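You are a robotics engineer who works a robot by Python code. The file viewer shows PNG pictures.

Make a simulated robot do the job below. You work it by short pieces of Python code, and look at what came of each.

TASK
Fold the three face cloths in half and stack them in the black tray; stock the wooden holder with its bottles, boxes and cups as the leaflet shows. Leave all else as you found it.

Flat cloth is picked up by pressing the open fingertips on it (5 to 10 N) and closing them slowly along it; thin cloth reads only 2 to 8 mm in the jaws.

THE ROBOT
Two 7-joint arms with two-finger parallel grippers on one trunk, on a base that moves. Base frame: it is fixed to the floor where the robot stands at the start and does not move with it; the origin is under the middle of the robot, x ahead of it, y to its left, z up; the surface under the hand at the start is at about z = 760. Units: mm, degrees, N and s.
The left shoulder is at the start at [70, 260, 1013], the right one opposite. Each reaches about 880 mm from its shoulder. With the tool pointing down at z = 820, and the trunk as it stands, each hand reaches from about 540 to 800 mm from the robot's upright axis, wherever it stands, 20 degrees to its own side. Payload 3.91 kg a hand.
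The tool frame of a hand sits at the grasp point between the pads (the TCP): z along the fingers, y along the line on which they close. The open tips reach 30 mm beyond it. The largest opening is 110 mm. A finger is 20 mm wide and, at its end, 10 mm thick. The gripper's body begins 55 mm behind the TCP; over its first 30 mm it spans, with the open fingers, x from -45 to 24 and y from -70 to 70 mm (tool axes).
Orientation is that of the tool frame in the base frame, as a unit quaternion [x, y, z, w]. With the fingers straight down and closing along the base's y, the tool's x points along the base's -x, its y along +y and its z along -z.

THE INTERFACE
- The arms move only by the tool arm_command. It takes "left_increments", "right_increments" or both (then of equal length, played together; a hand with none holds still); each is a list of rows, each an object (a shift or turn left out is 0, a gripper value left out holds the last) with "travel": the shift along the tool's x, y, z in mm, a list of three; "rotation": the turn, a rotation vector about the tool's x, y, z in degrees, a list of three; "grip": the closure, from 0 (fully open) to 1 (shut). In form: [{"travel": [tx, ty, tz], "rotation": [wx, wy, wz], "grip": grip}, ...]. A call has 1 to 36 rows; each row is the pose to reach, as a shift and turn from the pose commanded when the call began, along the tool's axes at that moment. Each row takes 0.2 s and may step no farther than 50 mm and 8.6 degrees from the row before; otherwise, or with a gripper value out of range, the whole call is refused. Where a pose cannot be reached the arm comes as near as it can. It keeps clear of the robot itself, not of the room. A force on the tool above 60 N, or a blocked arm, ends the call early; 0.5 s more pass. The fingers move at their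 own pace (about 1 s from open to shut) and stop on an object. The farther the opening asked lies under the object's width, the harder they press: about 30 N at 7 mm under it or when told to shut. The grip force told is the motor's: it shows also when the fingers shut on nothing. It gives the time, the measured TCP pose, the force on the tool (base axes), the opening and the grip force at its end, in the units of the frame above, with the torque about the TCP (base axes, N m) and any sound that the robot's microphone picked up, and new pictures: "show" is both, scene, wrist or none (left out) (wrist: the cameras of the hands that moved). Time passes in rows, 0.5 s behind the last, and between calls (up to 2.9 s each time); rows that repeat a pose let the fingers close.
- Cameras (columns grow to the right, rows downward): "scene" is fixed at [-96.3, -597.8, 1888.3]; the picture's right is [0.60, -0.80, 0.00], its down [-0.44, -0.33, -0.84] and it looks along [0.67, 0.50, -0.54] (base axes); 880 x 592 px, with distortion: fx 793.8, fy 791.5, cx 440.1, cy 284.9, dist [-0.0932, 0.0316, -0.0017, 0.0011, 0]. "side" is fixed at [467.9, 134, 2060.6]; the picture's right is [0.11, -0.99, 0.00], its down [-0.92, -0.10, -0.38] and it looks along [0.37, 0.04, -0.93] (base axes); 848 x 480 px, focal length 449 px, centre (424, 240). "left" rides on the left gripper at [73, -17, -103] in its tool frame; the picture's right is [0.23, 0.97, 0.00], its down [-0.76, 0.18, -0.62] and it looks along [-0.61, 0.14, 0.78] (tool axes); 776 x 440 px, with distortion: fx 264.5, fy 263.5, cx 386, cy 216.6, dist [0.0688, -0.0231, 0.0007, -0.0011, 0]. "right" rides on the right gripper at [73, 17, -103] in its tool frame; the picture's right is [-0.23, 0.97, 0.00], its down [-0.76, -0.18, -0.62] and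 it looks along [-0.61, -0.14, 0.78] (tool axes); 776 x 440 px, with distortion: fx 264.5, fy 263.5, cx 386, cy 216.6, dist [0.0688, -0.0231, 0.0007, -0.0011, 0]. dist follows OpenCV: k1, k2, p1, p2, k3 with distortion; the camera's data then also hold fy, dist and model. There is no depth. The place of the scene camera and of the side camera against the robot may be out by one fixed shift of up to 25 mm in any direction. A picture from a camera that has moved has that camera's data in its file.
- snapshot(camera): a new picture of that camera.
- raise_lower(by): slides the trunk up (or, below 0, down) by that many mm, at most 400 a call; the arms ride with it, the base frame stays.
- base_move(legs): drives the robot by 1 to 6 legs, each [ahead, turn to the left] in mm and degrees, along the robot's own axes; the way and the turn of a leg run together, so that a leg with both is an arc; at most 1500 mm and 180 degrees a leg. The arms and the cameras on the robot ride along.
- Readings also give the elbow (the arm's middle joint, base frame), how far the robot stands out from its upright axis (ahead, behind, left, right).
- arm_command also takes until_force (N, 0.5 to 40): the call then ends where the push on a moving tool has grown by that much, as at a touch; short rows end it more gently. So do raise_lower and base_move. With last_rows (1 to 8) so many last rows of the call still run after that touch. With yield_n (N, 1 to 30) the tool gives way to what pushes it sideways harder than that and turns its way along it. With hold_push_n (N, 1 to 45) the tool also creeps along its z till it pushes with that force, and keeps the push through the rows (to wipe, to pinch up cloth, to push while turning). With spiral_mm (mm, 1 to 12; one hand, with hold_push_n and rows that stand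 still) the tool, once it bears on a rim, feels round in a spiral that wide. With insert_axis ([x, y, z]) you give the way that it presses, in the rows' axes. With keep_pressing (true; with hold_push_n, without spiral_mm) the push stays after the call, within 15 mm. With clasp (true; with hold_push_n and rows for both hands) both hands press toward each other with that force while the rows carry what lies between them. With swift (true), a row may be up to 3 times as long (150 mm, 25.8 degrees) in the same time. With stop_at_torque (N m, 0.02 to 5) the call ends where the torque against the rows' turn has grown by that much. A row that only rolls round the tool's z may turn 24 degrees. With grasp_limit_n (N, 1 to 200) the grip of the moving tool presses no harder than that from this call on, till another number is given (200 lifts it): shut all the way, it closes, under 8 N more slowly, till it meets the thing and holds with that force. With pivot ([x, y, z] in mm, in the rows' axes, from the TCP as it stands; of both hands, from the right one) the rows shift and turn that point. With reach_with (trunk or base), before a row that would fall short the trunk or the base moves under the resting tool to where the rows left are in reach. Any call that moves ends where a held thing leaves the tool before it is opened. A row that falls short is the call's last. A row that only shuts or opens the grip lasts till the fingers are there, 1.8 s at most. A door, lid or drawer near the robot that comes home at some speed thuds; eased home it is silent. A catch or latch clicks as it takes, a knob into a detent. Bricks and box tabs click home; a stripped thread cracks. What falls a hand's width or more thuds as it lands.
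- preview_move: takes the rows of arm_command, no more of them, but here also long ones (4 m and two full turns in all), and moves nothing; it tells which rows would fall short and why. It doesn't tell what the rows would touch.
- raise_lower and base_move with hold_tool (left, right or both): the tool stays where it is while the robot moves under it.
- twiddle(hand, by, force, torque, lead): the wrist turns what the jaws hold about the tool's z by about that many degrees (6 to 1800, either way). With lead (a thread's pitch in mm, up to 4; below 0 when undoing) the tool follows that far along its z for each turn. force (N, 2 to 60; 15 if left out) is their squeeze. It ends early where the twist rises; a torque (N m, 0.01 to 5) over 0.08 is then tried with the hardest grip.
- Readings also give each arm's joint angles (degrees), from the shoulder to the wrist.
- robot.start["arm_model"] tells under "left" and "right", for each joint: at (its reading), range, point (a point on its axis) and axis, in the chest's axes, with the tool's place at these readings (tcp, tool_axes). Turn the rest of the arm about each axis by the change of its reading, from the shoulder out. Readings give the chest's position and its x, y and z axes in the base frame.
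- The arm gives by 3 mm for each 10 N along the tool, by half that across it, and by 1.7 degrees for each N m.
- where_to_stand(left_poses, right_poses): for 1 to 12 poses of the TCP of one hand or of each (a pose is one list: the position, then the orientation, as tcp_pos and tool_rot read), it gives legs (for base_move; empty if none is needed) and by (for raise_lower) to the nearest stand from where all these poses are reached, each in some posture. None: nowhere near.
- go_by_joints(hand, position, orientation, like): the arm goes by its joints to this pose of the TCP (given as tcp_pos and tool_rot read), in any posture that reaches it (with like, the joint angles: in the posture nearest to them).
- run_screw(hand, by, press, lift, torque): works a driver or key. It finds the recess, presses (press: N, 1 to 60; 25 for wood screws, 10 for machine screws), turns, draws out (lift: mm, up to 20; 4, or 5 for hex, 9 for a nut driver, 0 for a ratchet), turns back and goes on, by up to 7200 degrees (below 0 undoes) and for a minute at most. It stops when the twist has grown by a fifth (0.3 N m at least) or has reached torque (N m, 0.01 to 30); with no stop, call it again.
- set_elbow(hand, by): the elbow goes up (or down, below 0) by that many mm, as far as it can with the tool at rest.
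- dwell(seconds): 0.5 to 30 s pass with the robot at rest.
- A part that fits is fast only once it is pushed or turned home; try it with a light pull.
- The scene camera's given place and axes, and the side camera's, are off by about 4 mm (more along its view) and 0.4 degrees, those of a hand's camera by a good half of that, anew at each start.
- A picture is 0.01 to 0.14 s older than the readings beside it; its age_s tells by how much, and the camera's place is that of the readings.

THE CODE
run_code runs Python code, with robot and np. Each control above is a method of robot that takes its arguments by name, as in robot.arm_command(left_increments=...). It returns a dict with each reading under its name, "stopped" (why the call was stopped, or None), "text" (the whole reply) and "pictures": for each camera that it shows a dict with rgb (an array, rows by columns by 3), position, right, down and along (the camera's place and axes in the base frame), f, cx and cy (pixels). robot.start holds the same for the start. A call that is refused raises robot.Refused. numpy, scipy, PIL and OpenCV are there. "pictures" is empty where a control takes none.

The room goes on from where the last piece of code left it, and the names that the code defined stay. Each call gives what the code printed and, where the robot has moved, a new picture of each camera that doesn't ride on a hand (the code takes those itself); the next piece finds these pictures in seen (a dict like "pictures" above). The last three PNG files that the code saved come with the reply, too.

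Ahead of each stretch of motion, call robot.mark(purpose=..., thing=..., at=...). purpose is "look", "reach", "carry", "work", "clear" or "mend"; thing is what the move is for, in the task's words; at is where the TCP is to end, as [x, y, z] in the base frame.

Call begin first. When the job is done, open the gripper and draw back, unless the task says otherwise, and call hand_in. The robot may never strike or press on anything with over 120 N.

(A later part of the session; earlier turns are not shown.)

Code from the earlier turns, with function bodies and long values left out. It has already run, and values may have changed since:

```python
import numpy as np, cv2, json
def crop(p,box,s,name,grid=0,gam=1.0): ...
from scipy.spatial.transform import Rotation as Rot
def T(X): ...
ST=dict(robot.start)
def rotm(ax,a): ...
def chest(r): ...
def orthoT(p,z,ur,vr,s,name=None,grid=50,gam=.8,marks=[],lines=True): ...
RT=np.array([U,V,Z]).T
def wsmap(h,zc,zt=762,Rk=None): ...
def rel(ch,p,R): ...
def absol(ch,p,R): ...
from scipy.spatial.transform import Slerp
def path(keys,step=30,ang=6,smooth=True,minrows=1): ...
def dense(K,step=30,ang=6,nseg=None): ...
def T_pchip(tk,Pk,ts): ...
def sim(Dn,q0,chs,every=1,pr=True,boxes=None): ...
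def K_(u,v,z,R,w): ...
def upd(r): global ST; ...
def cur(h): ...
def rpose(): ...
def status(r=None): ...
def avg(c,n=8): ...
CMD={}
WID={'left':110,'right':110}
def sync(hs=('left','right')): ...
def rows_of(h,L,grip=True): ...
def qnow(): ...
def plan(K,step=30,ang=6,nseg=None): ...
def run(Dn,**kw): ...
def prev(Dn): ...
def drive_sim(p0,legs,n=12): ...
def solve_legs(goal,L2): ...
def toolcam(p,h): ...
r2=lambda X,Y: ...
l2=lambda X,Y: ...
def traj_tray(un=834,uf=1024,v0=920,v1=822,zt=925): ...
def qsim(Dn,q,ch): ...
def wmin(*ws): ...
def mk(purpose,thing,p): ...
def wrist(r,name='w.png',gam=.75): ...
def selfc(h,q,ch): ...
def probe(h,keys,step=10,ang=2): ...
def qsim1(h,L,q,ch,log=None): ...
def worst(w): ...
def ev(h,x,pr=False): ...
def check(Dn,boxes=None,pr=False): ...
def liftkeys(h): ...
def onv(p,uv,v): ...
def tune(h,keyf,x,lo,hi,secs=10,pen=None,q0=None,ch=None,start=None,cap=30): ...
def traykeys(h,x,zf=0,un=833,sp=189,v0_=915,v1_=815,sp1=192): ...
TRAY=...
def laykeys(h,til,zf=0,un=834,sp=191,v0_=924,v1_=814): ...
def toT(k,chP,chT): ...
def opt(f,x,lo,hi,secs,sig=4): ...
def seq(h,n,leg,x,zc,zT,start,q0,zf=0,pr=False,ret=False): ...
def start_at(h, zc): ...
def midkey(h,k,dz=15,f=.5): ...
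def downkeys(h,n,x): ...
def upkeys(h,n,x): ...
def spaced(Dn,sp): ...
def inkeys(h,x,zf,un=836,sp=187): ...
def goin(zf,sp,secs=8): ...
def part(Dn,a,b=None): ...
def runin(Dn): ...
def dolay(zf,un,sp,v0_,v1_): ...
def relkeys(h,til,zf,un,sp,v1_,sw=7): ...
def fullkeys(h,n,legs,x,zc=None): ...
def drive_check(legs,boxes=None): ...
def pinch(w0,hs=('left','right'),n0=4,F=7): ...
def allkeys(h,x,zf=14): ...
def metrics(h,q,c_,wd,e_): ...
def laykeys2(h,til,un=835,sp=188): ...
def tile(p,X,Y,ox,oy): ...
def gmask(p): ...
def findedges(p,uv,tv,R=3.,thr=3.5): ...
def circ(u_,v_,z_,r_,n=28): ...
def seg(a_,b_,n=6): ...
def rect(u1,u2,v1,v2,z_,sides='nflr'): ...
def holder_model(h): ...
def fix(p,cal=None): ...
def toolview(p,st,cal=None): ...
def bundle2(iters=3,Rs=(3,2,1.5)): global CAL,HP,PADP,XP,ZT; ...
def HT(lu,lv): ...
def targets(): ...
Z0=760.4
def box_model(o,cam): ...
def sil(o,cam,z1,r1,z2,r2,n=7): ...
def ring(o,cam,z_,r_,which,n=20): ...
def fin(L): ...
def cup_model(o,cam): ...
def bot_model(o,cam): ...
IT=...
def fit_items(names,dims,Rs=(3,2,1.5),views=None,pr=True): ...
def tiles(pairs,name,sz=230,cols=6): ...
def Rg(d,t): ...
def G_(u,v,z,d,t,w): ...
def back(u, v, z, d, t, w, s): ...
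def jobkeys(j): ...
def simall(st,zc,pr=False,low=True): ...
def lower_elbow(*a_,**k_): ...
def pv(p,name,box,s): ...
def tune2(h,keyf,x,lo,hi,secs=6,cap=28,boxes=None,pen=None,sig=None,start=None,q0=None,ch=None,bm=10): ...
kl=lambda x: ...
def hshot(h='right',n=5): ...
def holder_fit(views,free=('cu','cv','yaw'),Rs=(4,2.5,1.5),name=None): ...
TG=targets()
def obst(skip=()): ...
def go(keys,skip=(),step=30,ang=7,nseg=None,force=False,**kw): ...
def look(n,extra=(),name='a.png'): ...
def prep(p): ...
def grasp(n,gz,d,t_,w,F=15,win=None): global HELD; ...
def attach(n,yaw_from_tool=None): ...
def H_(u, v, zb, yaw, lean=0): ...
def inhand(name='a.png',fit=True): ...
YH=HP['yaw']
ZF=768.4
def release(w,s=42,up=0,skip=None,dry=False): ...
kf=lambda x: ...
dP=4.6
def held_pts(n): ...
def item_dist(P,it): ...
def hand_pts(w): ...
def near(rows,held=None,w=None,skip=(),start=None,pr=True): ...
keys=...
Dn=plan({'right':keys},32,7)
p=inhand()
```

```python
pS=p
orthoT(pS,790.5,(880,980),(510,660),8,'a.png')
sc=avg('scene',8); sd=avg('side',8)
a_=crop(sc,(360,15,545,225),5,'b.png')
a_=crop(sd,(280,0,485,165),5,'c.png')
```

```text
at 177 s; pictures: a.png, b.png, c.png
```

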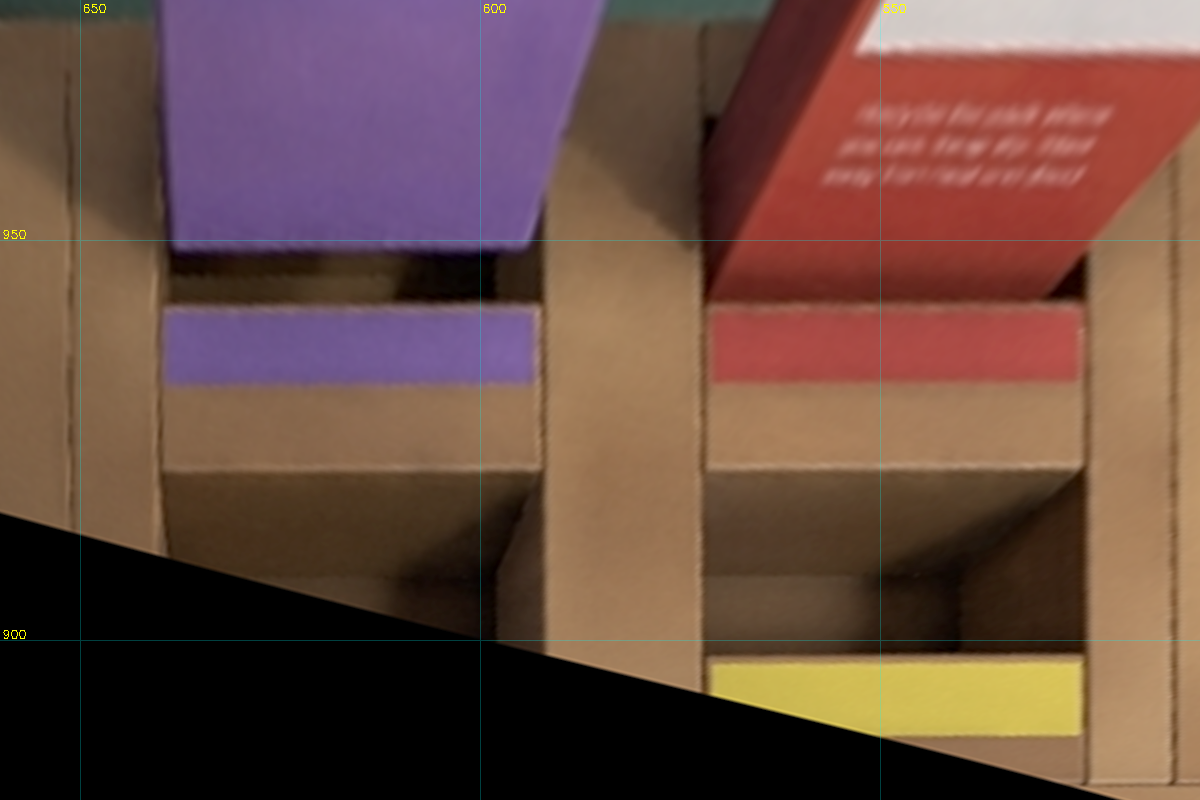

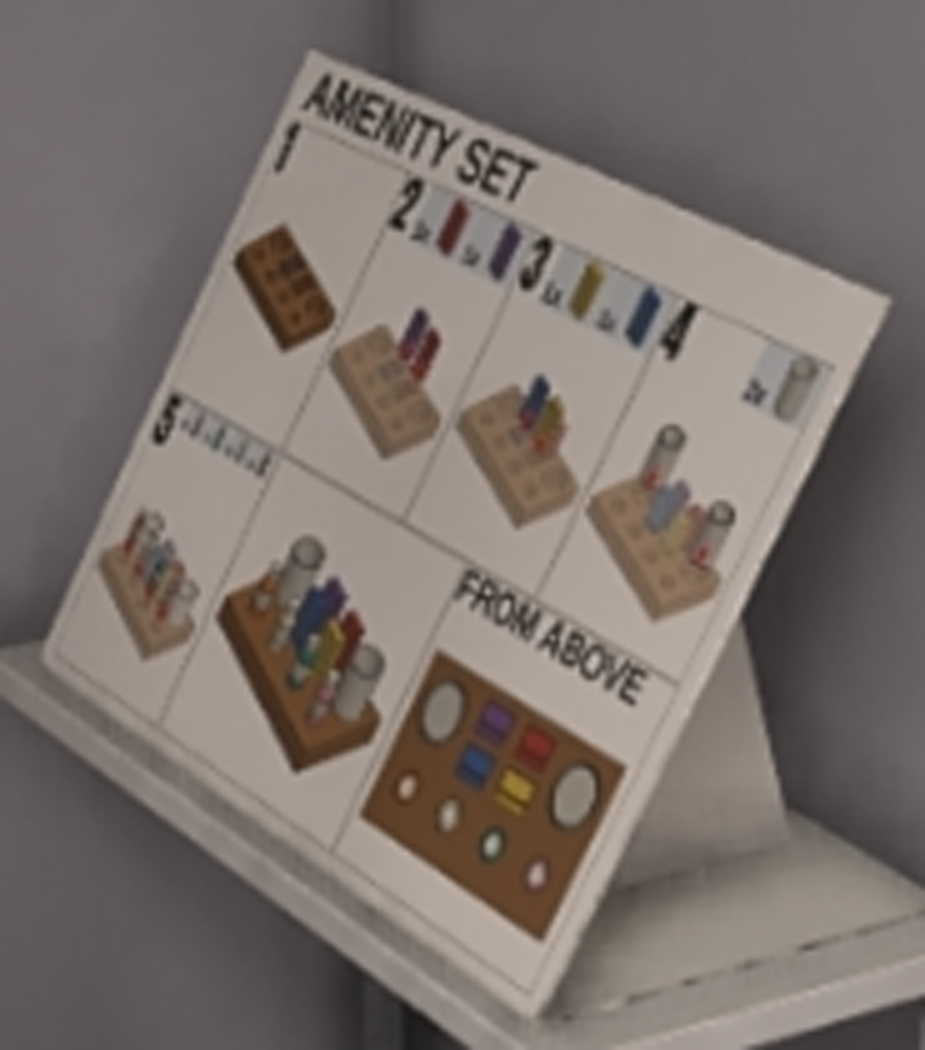

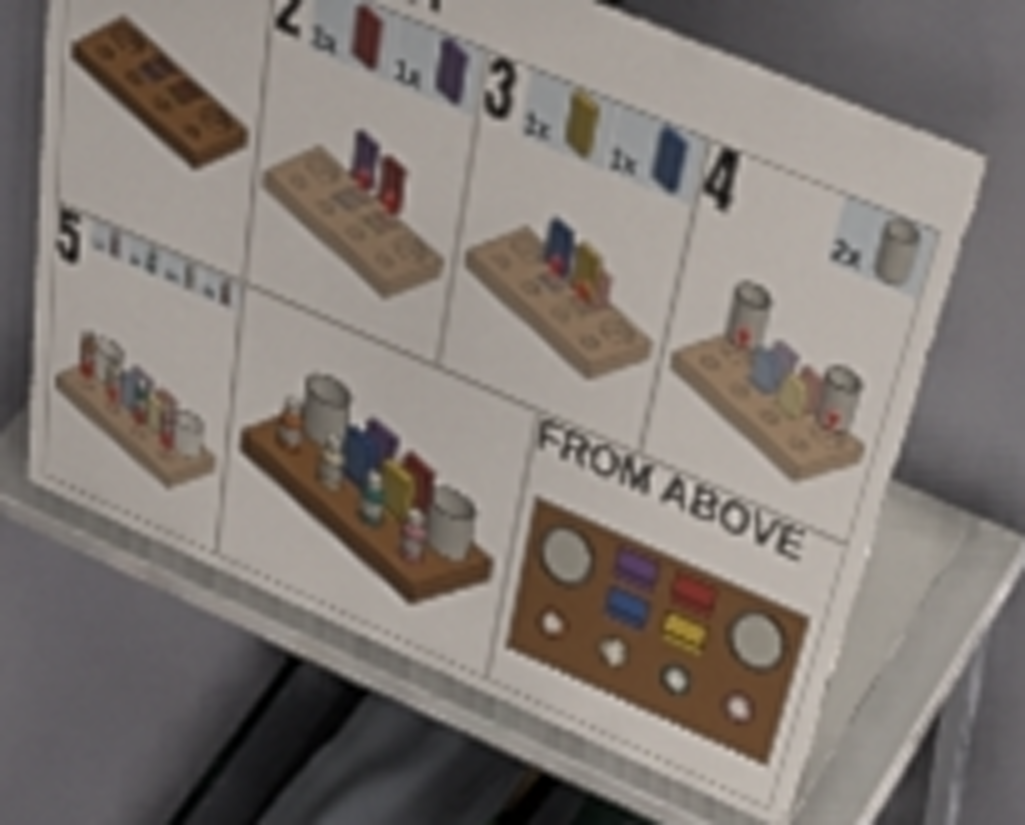

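```python
TG['purple']=np.array([953.5,615.9]); TG['blue']=np.array([909.75,615.8]); TG['yellow']=np.array([909.8,548.2])
def insert(u,v,yaw,zf=None,lean=0,F=3,n1=2,n2=7,extra=2.0):
    n=HELD['n']; zf=zf or ZF
    k1=H_(u,v,791.5,yaw,lean); k2=H_(u,v,zf-extra,yaw,lean)
    Dn=plan({'right':[k1,k2]},30,7,[n1,n2]); ok=check(Dn,obst([n])); res=near(Dn['right'],n,ST['right_gripper_width'])
    if not ok: print('NOT RUN'); return None
    r=run(Dn,until_force=F); tc,R=cur('right'); b=T(tc+R@HELD['pb']); print('bottom',b); IT[n].update(u=b[0],v=b[1],z=b[2]); return r
r=insert(953.7,615.9,90+YH); p=inhand()
```

```text
sim right 9 rows [ 38   4 -37  68  -2 -80  58] {'holder': 23.0, 'red': 24.0}
arms 218
preview: every row is in reach
near {'hand-red': 7.4, 'hand-holder': 20.6, 'held-red': 23.0, 'held-holder': -15.0}
    right off by [-0.3 -0.4  1.7] 0.2
t 179.5 stopped stopped in row 9 (right hand): the force on the tool changed by as much as was asked; the commanded pose now lies on the row's line, as far along as the tool got robot (np.float64(265.7), np.float64(489.9), 22.4) trunk 1282.3 out [710.0, 280.0, 340.0, 350.0]
  left tcp [564.4 716.  896.7] tip [583.8 712.6 874.1] z [ 0.65 -0.11 -0.75] w 110.0 gf 0.2 F [0.3 0.  0.4] q [-13   2 -35 136  39 -81 -40] E [174. 733. 907.] wallL 178.0
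  right tcp [945.6 614.6 844.5] tip [960.5 614.7 818.5] z [ 0.5   0.   -0.87] w 43.0 gf 14.1 F [-0.2  1.3  1.5] q [ 38   4 -37  68  -2 -80  58] E [665. 365. 998.] shelf 69.0
  >> ["right joints allow a turn about the tool's z of: [140.0, -360.0]", "stopped in row 9 (right hand): the force on the tool changed by as much as was asked; the commanded pose now lies on the row's line, as far along as the tool got"]
bottom [953.4 615.3 768.1]
holder {'cu': np.float64(-1.23), 'cv': np.float64(-0.19), 'yaw': np.float64(0.1)} n 143 med 0.46
bottom [953.4 615.3 768.1] yaw 90.2 up [0.    0.003 1.   ]
  seen minus model {'u': np.float64(-0.9), 'v': np.float64(0.6), 'yaw': -0.7}
at 180 s; pictures: scene, side, a.png
```

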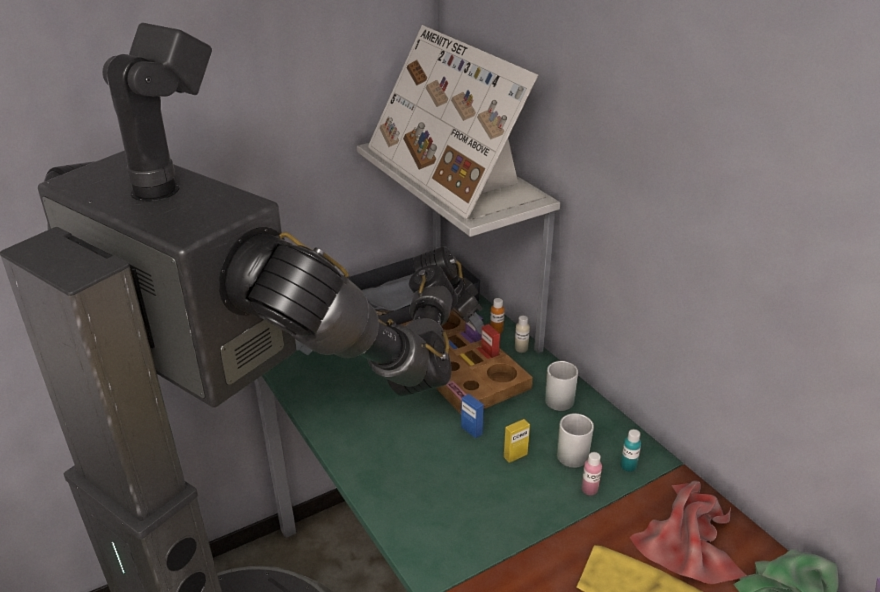

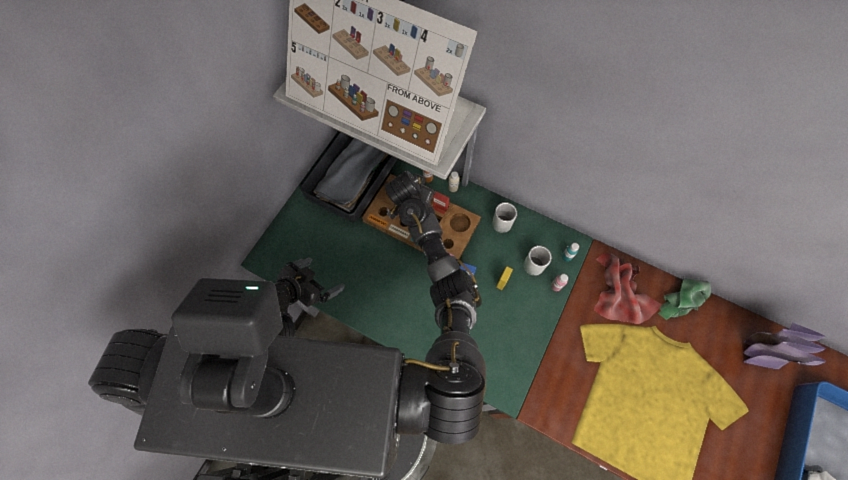

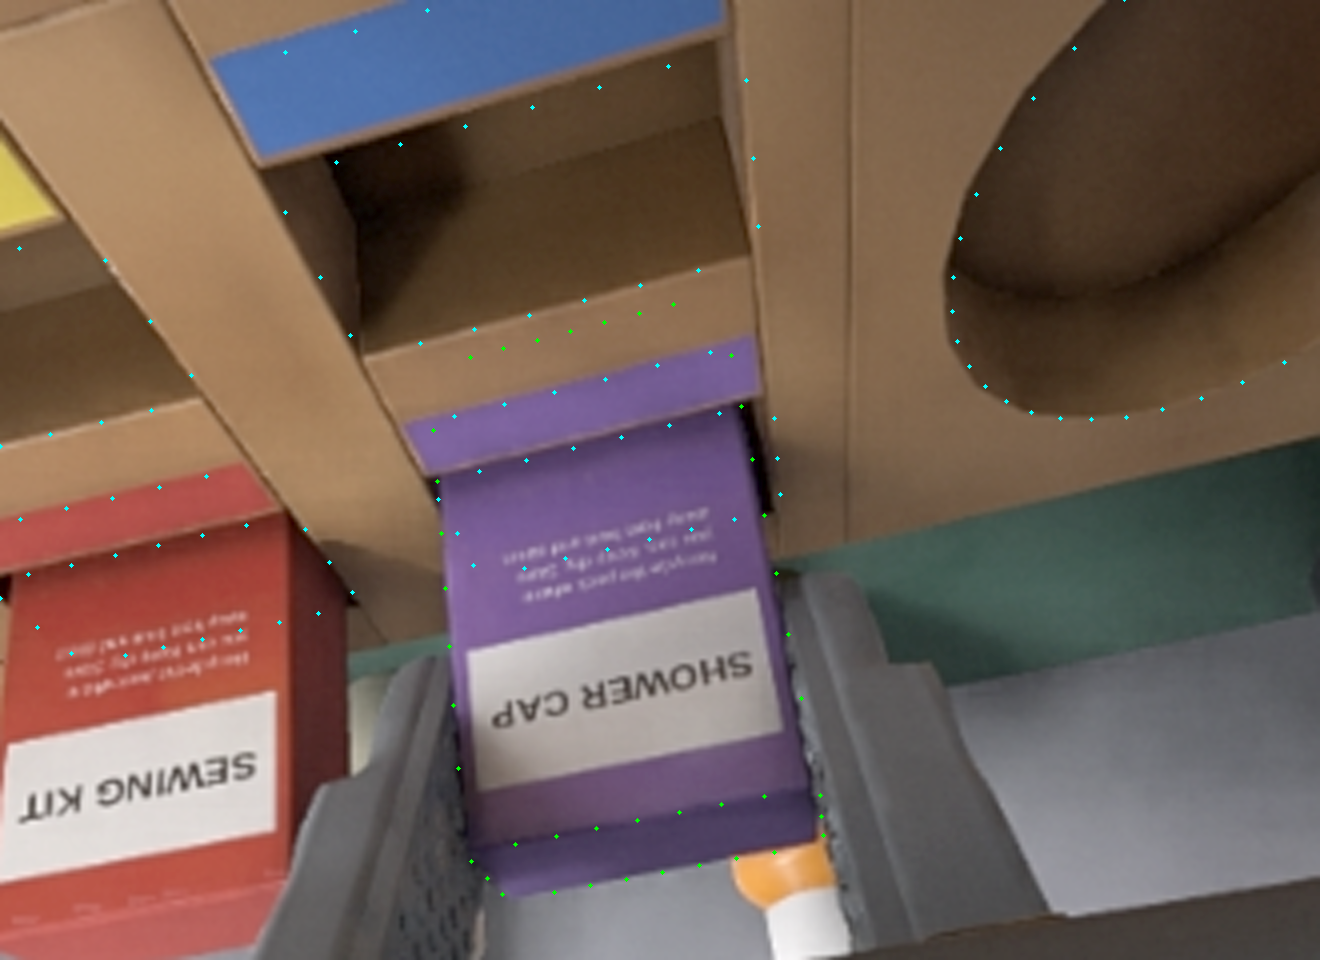

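```python
r=release(50,44)
IT['purple'].update(u=953.3,v=615.6,z=ZF,yaw=90.1)
o=IT['yellow']; dY=o['yaw']
for t_ in(30,25,35):
    pre=back(o['u'],o['v'],830,dY,t_,44,48)
    keys=[G_(880,520,880,0,t_,48),pre]
    Dn=plan({'right':keys},35,7.5); print(t_); check(Dn,obst()); near(Dn['right'])
```

```text
sim right 4 rows [ 36   5 -36  79  -3 -89  57] {'shelf': 33, 'holder': 24.0, 'red': 0.0}
arms 204
preview: every row is in reach
t 181.3 stopped None robot (np.float64(265.7), np.float64(489.9), 22.4) trunk 1282.3 out [690.0, 280.0, 340.0, 350.0]
  left tcp [564.5 716.2 896.8] tip [583.9 712.8 874.2] z [ 0.65 -0.11 -0.75] w 110.0 gf 0.1 F [ 0.4 -0.1  0.3] q [-13   2 -35 136  39 -81 -40] E [174. 733. 907.] wallL 178.0
  right tcp [923.8 613.5 882.6] tip [938.8 613.6 856.6] z [ 0.5   0.   -0.87] w 50.0 gf 0.0 F [0.4 1.  0.6] q [ 36   5 -36  79  -2 -89  57] E [660. 358. 992.] shelf 32.0
  >> ["right joints allow a turn about the tool's z of: [190.0, -360.0]"]
30
sim right 12 rows [ -6   4  15 129  13 -94  -4] {'shelf': 33, 'cam': 18, 'blue': 24.0, 'yellow': 19.0, 'purple': 21.0, 'red': 22.0}
arms 187
preview: every row is in reach
near {'hand-blue': 19.9, 'hand-yellow': 15.4, 'hand-purple': 14.8, 'hand-red': 15.2}
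25
sim right 12 rows [  -2    3   19  127    7 -101   -2] {'shelf': 30, 'cam': 3, 'body': 38, 'blue': 25.0, 'yellow': 20.0, 'purple': 21.0, 'red': 22.0}
arms 194
preview: every row is in reach
near {'hand-blue': 21.6, 'hand-yellow': 17.3, 'hand-purple': 14.8, 'hand-red': 15.3}
35
sim right 12 rows [-10   6  10 130  22 -86  -7] {'shelf': 37, 'cam': 36, 'blue': 22.0, 'yellow': 17.0, 'purple': 21.0, 'red': 22.0}
arms 181
preview: every row is in reach
near {'hand-blue': 18.2, 'hand-yellow': 13.5, 'hand-purple': 14.7, 'hand-red': 15.2}
at 181 s; pictures: scene, side
```

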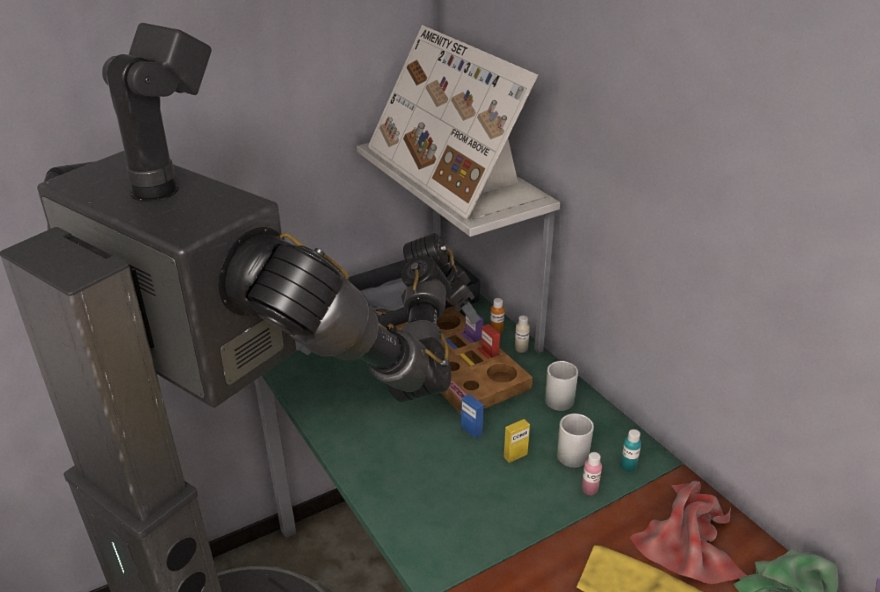

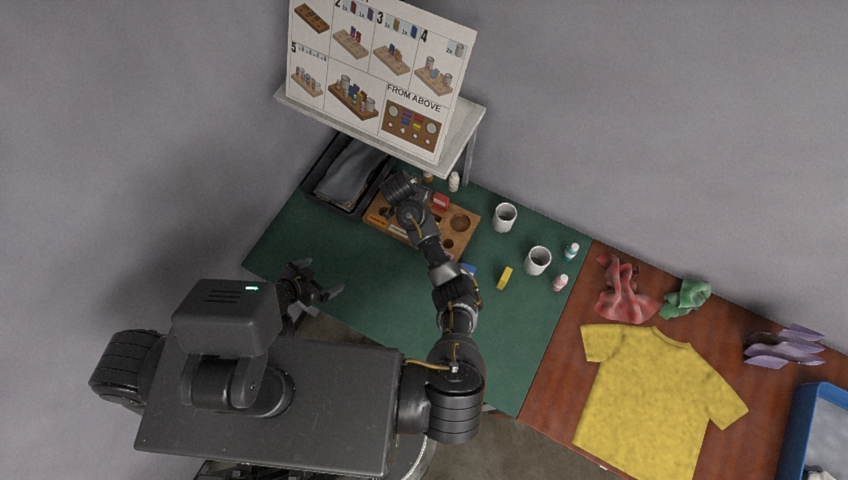

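```python
def simseq(keys,q0=None,start=None,boxes=None,pr=True):
    q0=qnow()['right'] if q0 is None else q0; start=start or (*CMD['right'],WID['right']); out=[]
    for seg_ in keys:
        lg=[]; q0,w=qsim1('right',dense({'right':[start]+seg_},35,7)['right'],q0,chest(ST),lg); start=seg_[-1]
        if pr: print('  ',q0.round().astype(int),{k:v for k,v in w.items() if v<30})
        out.append((q0,w))
    return out
for t_ in(30,35):
    print('tilt',t_)
    o=IT['yellow']; tu,tv=TG['yellow']
    simseq([[G_(880,520,880,0,t_,48),back(o['u'],o['v'],830,0.5,t_,44,48)],[G_(o['u'],o['v'],824,0.5,t_,18)],
            [G_(840,285,850,3,t_,18),G_(880,340,868,15,t_,18),G_(900,460,868,65,t_,18),G_(tu,tv,860,90,t_,18)],[G_(tu,tv,832,90,t_,18)],[back(tu,tv,832,90,t_,28,44)]])
```

```text
tilt 30
   [ -6   4  15 129  13 -94  -4] {'cam': 18}
   [ -4  -1  19 118  15 -84 -12] {'cam': 28}
   [  35  -18   35   81   -9 -103  -81] {'marg': 25, 'cam': 21, 'body': 18}
   [ 34 -17  35  77  -9 -99 -82] {'marg': 27, 'body': 23}
   [  35  -17   37   84   -9 -107  -83] {'marg': 27, 'body': 23}
tilt 35
   [-10   6  10 130  22 -86  -7] {}
   [ -3  -9  24 119  20 -77 -26] {'body': 24}
   [  36  -20   40   81   -5 -103  -89] {'marg': 15, 'body': 13}
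   [ 35 -19  42  77  -5 -99 -91] {'marg': 22, 'body': 22}
   [  36  -19   42   84   -5 -107  -91] {'marg': 22, 'body': 22}
at 181 s; pictures: none, as the robot has not moved
```

```python
o=IT['yellow']; t_=30
pre=back(o['u'],o['v'],830,0.5,t_,44,48)
Dn=plan({'right':[G_(880,520,880,0,t_,48),pre]},35,7.5)
if check(Dn,obst()):
    mk('reach','yellow box',G_(o['u'],o['v'],824,0.5,30,44)[0]); run(Dn); pY=look('yellow')
```

```text
sim right 12 rows [ -6   4  15 129  13 -94  -4] {'shelf': 33, 'cam': 18, 'blue': 24.0, 'yellow': 19.0, 'purple': 21.0, 'red': 22.0}
arms 187
preview: every row is in reach
t 184.1 stopped None robot (np.float64(265.8), np.float64(489.9), 22.4) trunk 1282.1 out [440.0, 280.0, 340.0, 450.0]
  left tcp [564.6 716.1 896.6] tip [584.  712.7 874. ] z [ 0.65 -0.11 -0.75] w 110.0 gf 0.1 F [ 0.4 -0.2  0.2] q [-13   2 -35 136  39 -81 -40] E [174. 733. 907.] wallL 178.0
  right tcp [796.3 276.8 883.9] tip [811.2 277.1 857.8] z [ 0.49  0.01 -0.87] w 44.0 gf 0.1 F [-0.1  1.7  1.2] q [ -6   4  15 129  14 -94  -5] E [431. 242. 904.] shelf 225.0
  >> ["right joints allow a turn about the tool's z of: [180.0, -170.0]"]
yellow {'u': 828.4, 'v': 276.7, 'yaw': -0.2} [(34, 0.3)]
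{}
  moved {'u': -0.5, 'v': -0.5, 'yaw': -0.7}
at 184 s; pictures: scene, side, a.png
```

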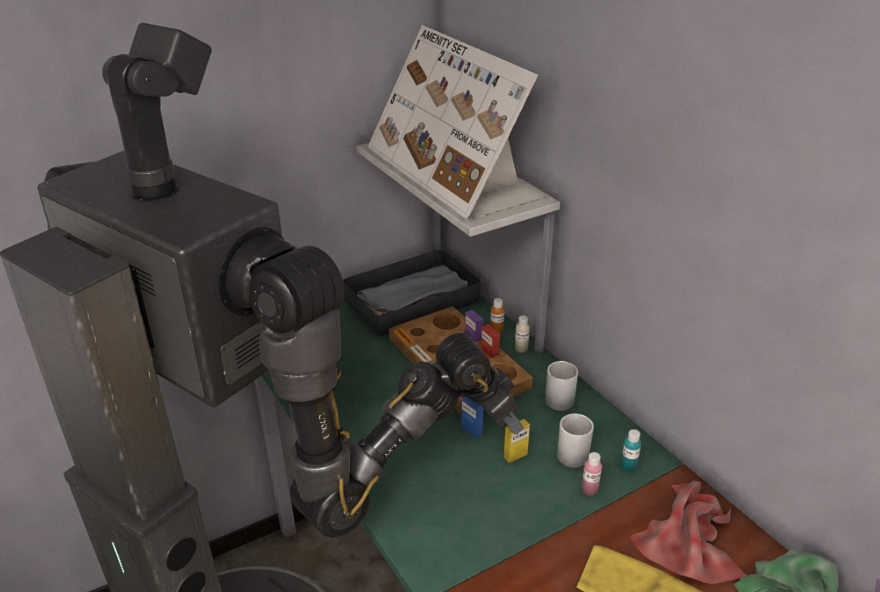

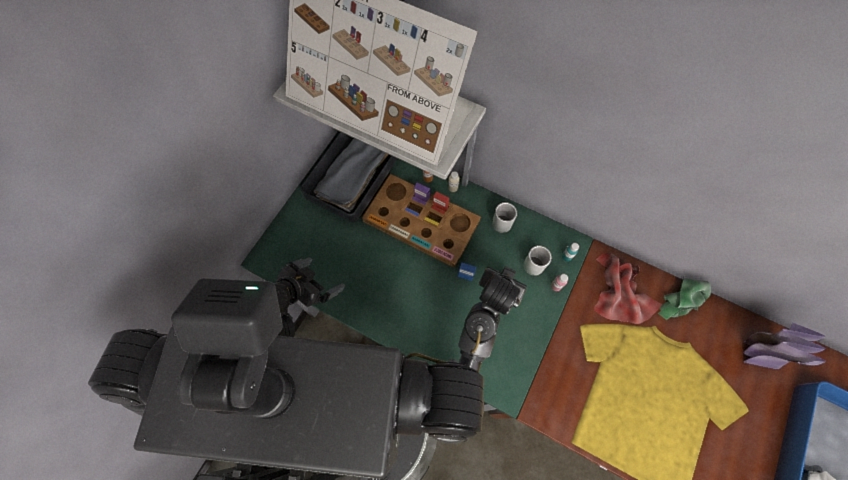

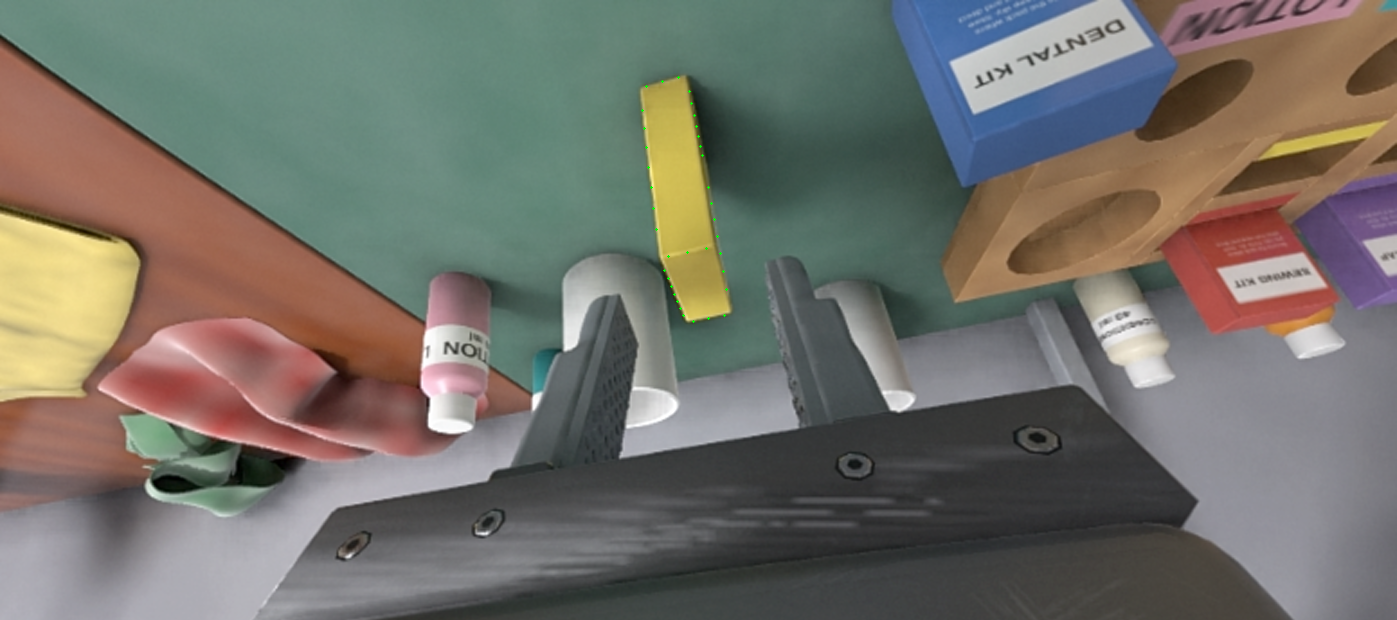

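```python
r=grasp('yellow',824,0.1,30,44,F=15,win=34); HELD['label']='yellow box'
pY2=look('yellow'); attach('yellow',0.1)
tu,tv=TG['yellow']
keys=[H_(838,284,786,3),H_(880,340,805,18),H_(896,450,805,65),H_(905,515,802,86),H_(tu,tv,796,90+YH)]
Dn=plan({'right':keys},32,7.5); ok=check(Dn,obst(['yellow'])); near(Dn['right'],'yellow',18.4);
```

```text
sim right 6 rows [ -4   0  18 119  15 -84 -10] {'cam': 23, 'body': 35}
arms 305
preview: every row is in reach
t 186.6 stopped None robot (np.float64(265.7), np.float64(489.9), 22.4) trunk 1282.1 out [460.0, 280.0, 340.0, 460.0]
  left tcp [564.5 716.  896.8] tip [583.9 712.6 874.2] z [ 0.65 -0.11 -0.75] w 110.0 gf 0.1 F [ 0.3 -0.1  0.2] q [-13   2 -35 136  39 -81 -40] E [174. 733. 907.] wallL 178.0
  right tcp [820.1 276.7 836.3] tip [835.1 276.7 810.3] z [ 0.5  -0.   -0.87] w 18.4 gf 12.7 F [-0.   1.2  1.3] q [ -4   0  18 119  15 -84 -10] E [432. 270. 903.] shelf 229.0
  >> ["right joints allow a turn about the tool's z of: [230.0, -230.0]"]
yellow {'u': 827.9, 'v': 277.1, 'yaw': 0.9} [(24, 0.6)]
{}
  moved {'u': -0.4, 'v': 0.4, 'yaw': 1.1}
bottom in tool [31.1  0.3 69.7]
sim right 16 rows [  35  -18   34   81   -8 -103  -82] {'marg': 25, 'cam': 22, 'body': 18, 'red': 24.0}
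arms 138
preview: every row is in reach
near {'hand-red': 15.3, 'held-holder': 5.0}
at 187 s; pictures: scene, side, a.png
```

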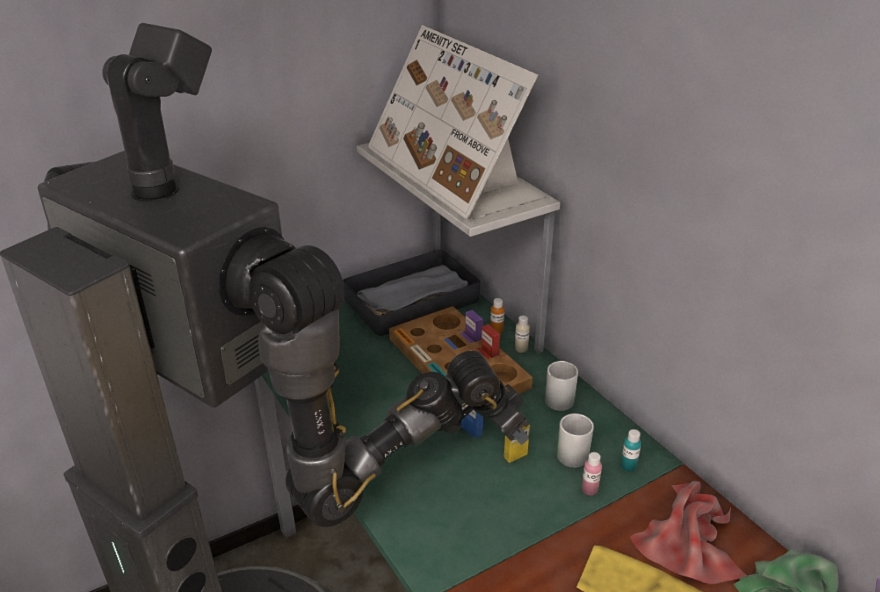

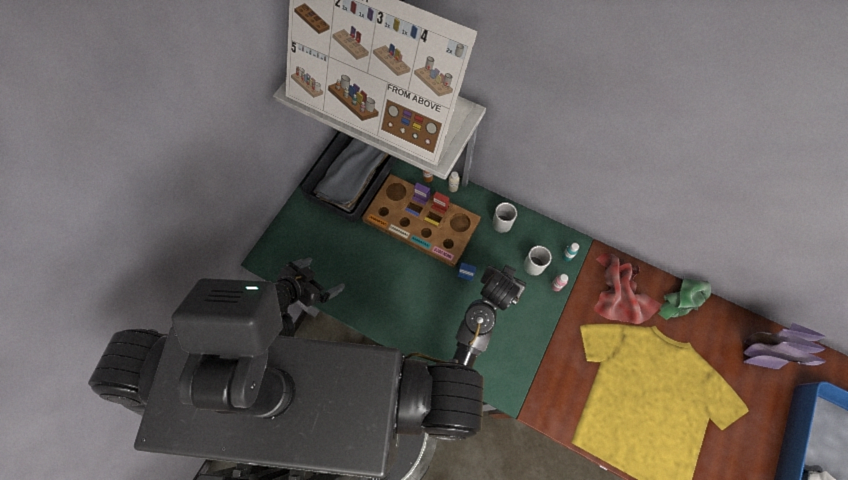

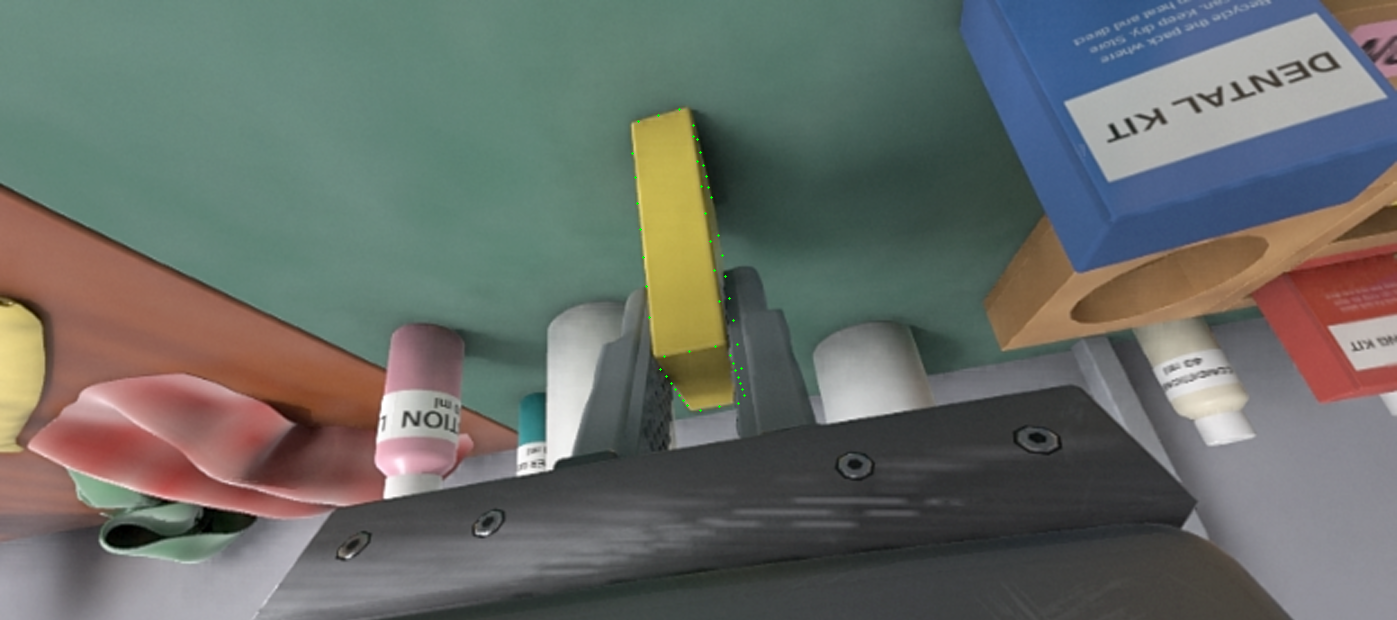

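```python
mk('carry','yellow box into its slot',H_(tu,tv,ZF,90+YH)[0]); run(Dn); p=inhand(); orthoT(p,790.5,(870,970),(490,640),8,'b.png',grid=10,lines=False);
```

```text
t 190.9 stopped None robot (np.float64(265.7), np.float64(489.9), 22.4) trunk 1282.1 out [660.0, 280.0, 340.0, 360.0]
  left tcp [564.4 716.1 896.6] tip [583.8 712.7 874. ] z [ 0.65 -0.11 -0.75] w 110.0 gf 0.0 F [ 0.4 -0.1  0.5] q [-13   2 -35 136  39 -81 -40] E [174. 733. 907.] wallL 178.0
  right tcp [909.9 540.4 871.8] tip [909.9 555.4 845.8] z [-0.    0.5  -0.87] w 18.4 gf 12.5 F [ 0.5  0.6 -0.9] q [  34  -15   23   80   23 -104 -102] E [606. 444. 991.] shelf 48.0
  >> ["right joints allow a turn about the tool's z of: [70.0, 0.0]"]
holder {'cu': np.float64(-1.29), 'cv': np.float64(0.9), 'yaw': np.float64(0.17)} n 181 med 0.48
bottom [909.2 548.3 795.9] yaw 89.7 up [ 0.005 -0.002  1.   ]
  seen minus model {'u': np.float64(0.2), 'v': np.float64(1.0), 'yaw': 0.3}
at 191 s; pictures: scene, side, a.png, b.png
```

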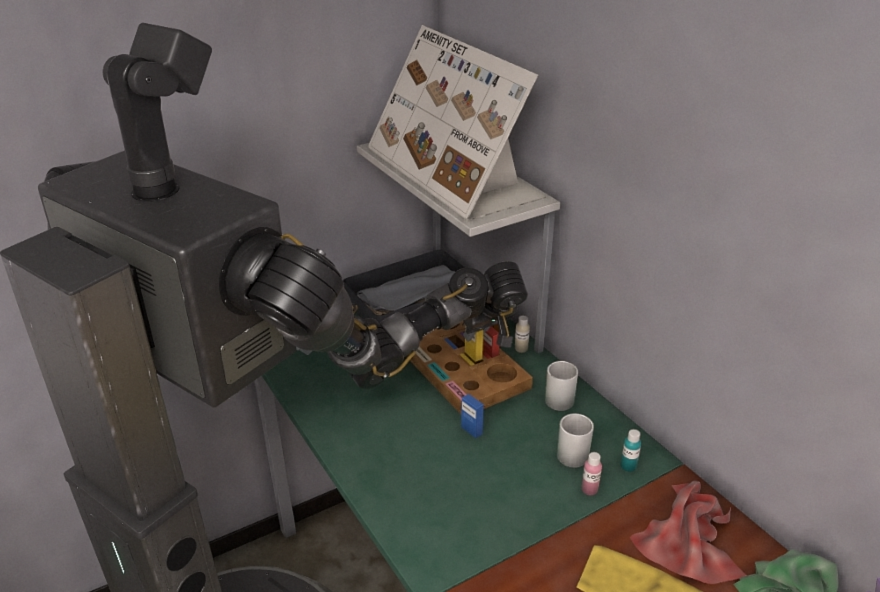

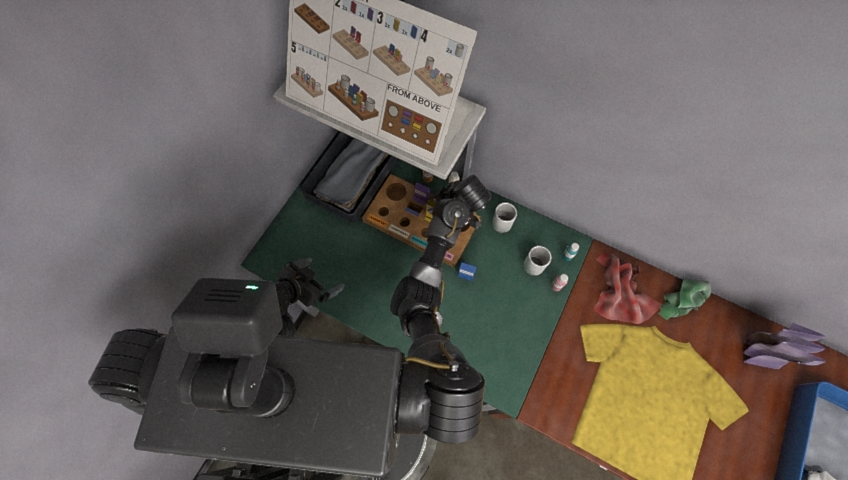

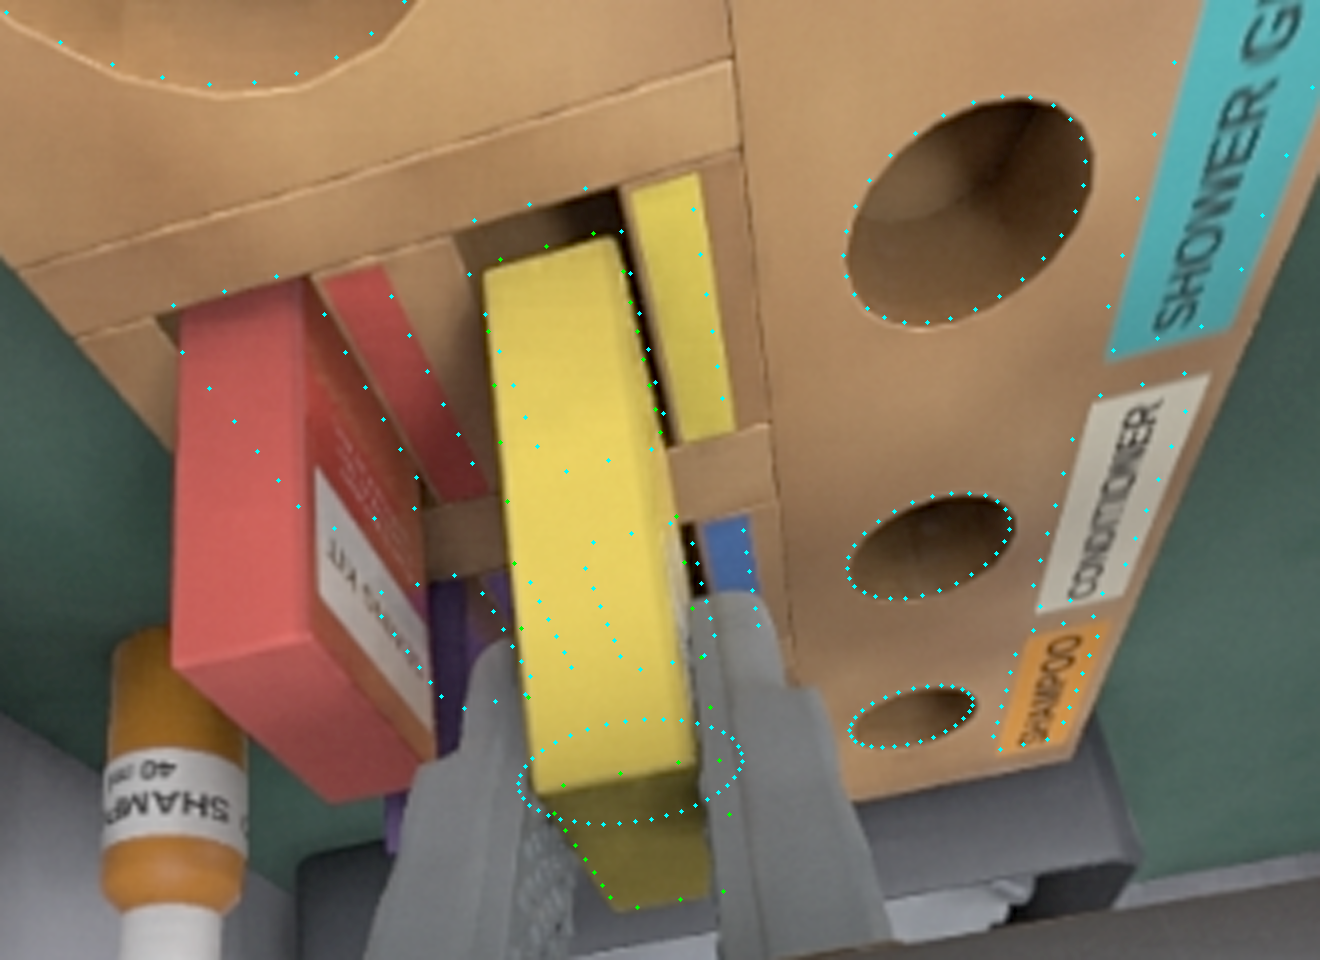

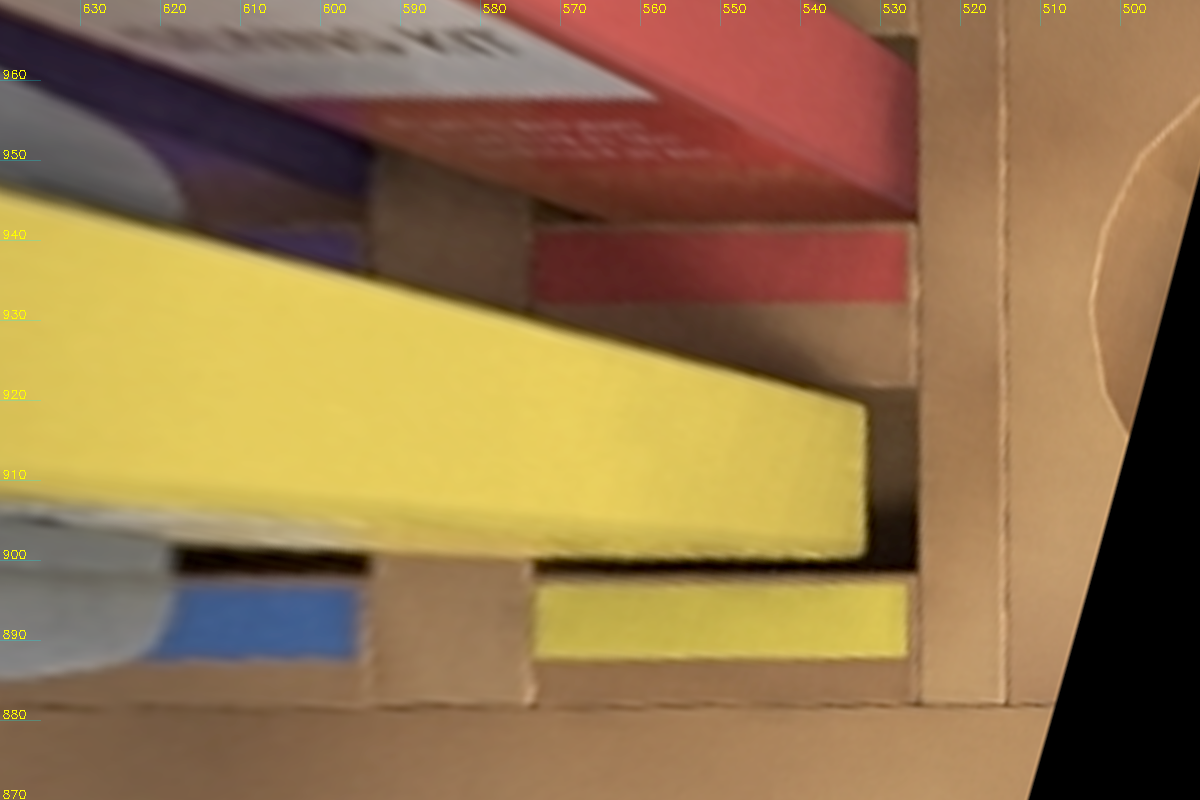

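```python
r=insert(910.0,548.2,90+YH); p=inhand()
```

```text
sim right 9 rows [  34  -16   26   76   22  -99 -105] {'marg': 32, 'body': 24, 'holder': 22.0, 'red': 15.0}
arms 148
preview: every row is in reach
near {'hand-red': 8.6, 'hand-holder': 20.3, 'held-holder': -15.0}
    right off by [0.  0.2 2. ] 0.5
t 193.5 stopped stopped in row 9 (right hand): the force on the tool changed by as much as was asked; the commanded pose now lies on the row's line, as far along as the tool got robot (np.float64(265.7), np.float64(489.9), 22.4) trunk 1282.1 out [660.0, 280.0, 340.0, 360.0]
  left tcp [564.3 716.1 896.7] tip [583.7 712.7 874.1] z [ 0.65 -0.11 -0.75] w 110.0 gf 0.0 F [ 0.1 -0.1  0.4] q [-13   2 -35 136  39 -81 -40] E [174. 733. 907.] wallL 178.0
  right tcp [910.4 540.5 844.3] tip [910.3 555.6 818.3] z [-0.    0.5  -0.87] w 18.4 gf 12.9 F [ 0.7  0.6 -0.3] q [  34  -15   22   74   36  -99 -115] E [612. 444. 994.] shelf 60.0
  >> ["right joints allow a turn about the tool's z of: [330.0, 0.0]", "stopped in row 9 (right hand): the force on the tool changed by as much as was asked; the commanded pose now lies on the row's line, as far along as the tool got"]
bottom [909.7 548.5 768.4]
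holder {'cu': np.float64(-1.08), 'cv': np.float64(0.89), 'yaw': np.float64(0.3)} n 177 med 0.58
bottom [909.7 548.5 768.4] yaw 89.7 up [ 0.005 -0.002  1.   ]
  seen minus model {'u': np.float64(0.3), 'v': np.float64(0.5), 'yaw': 0.3}
at 194 s; pictures: scene, side, a.png
```

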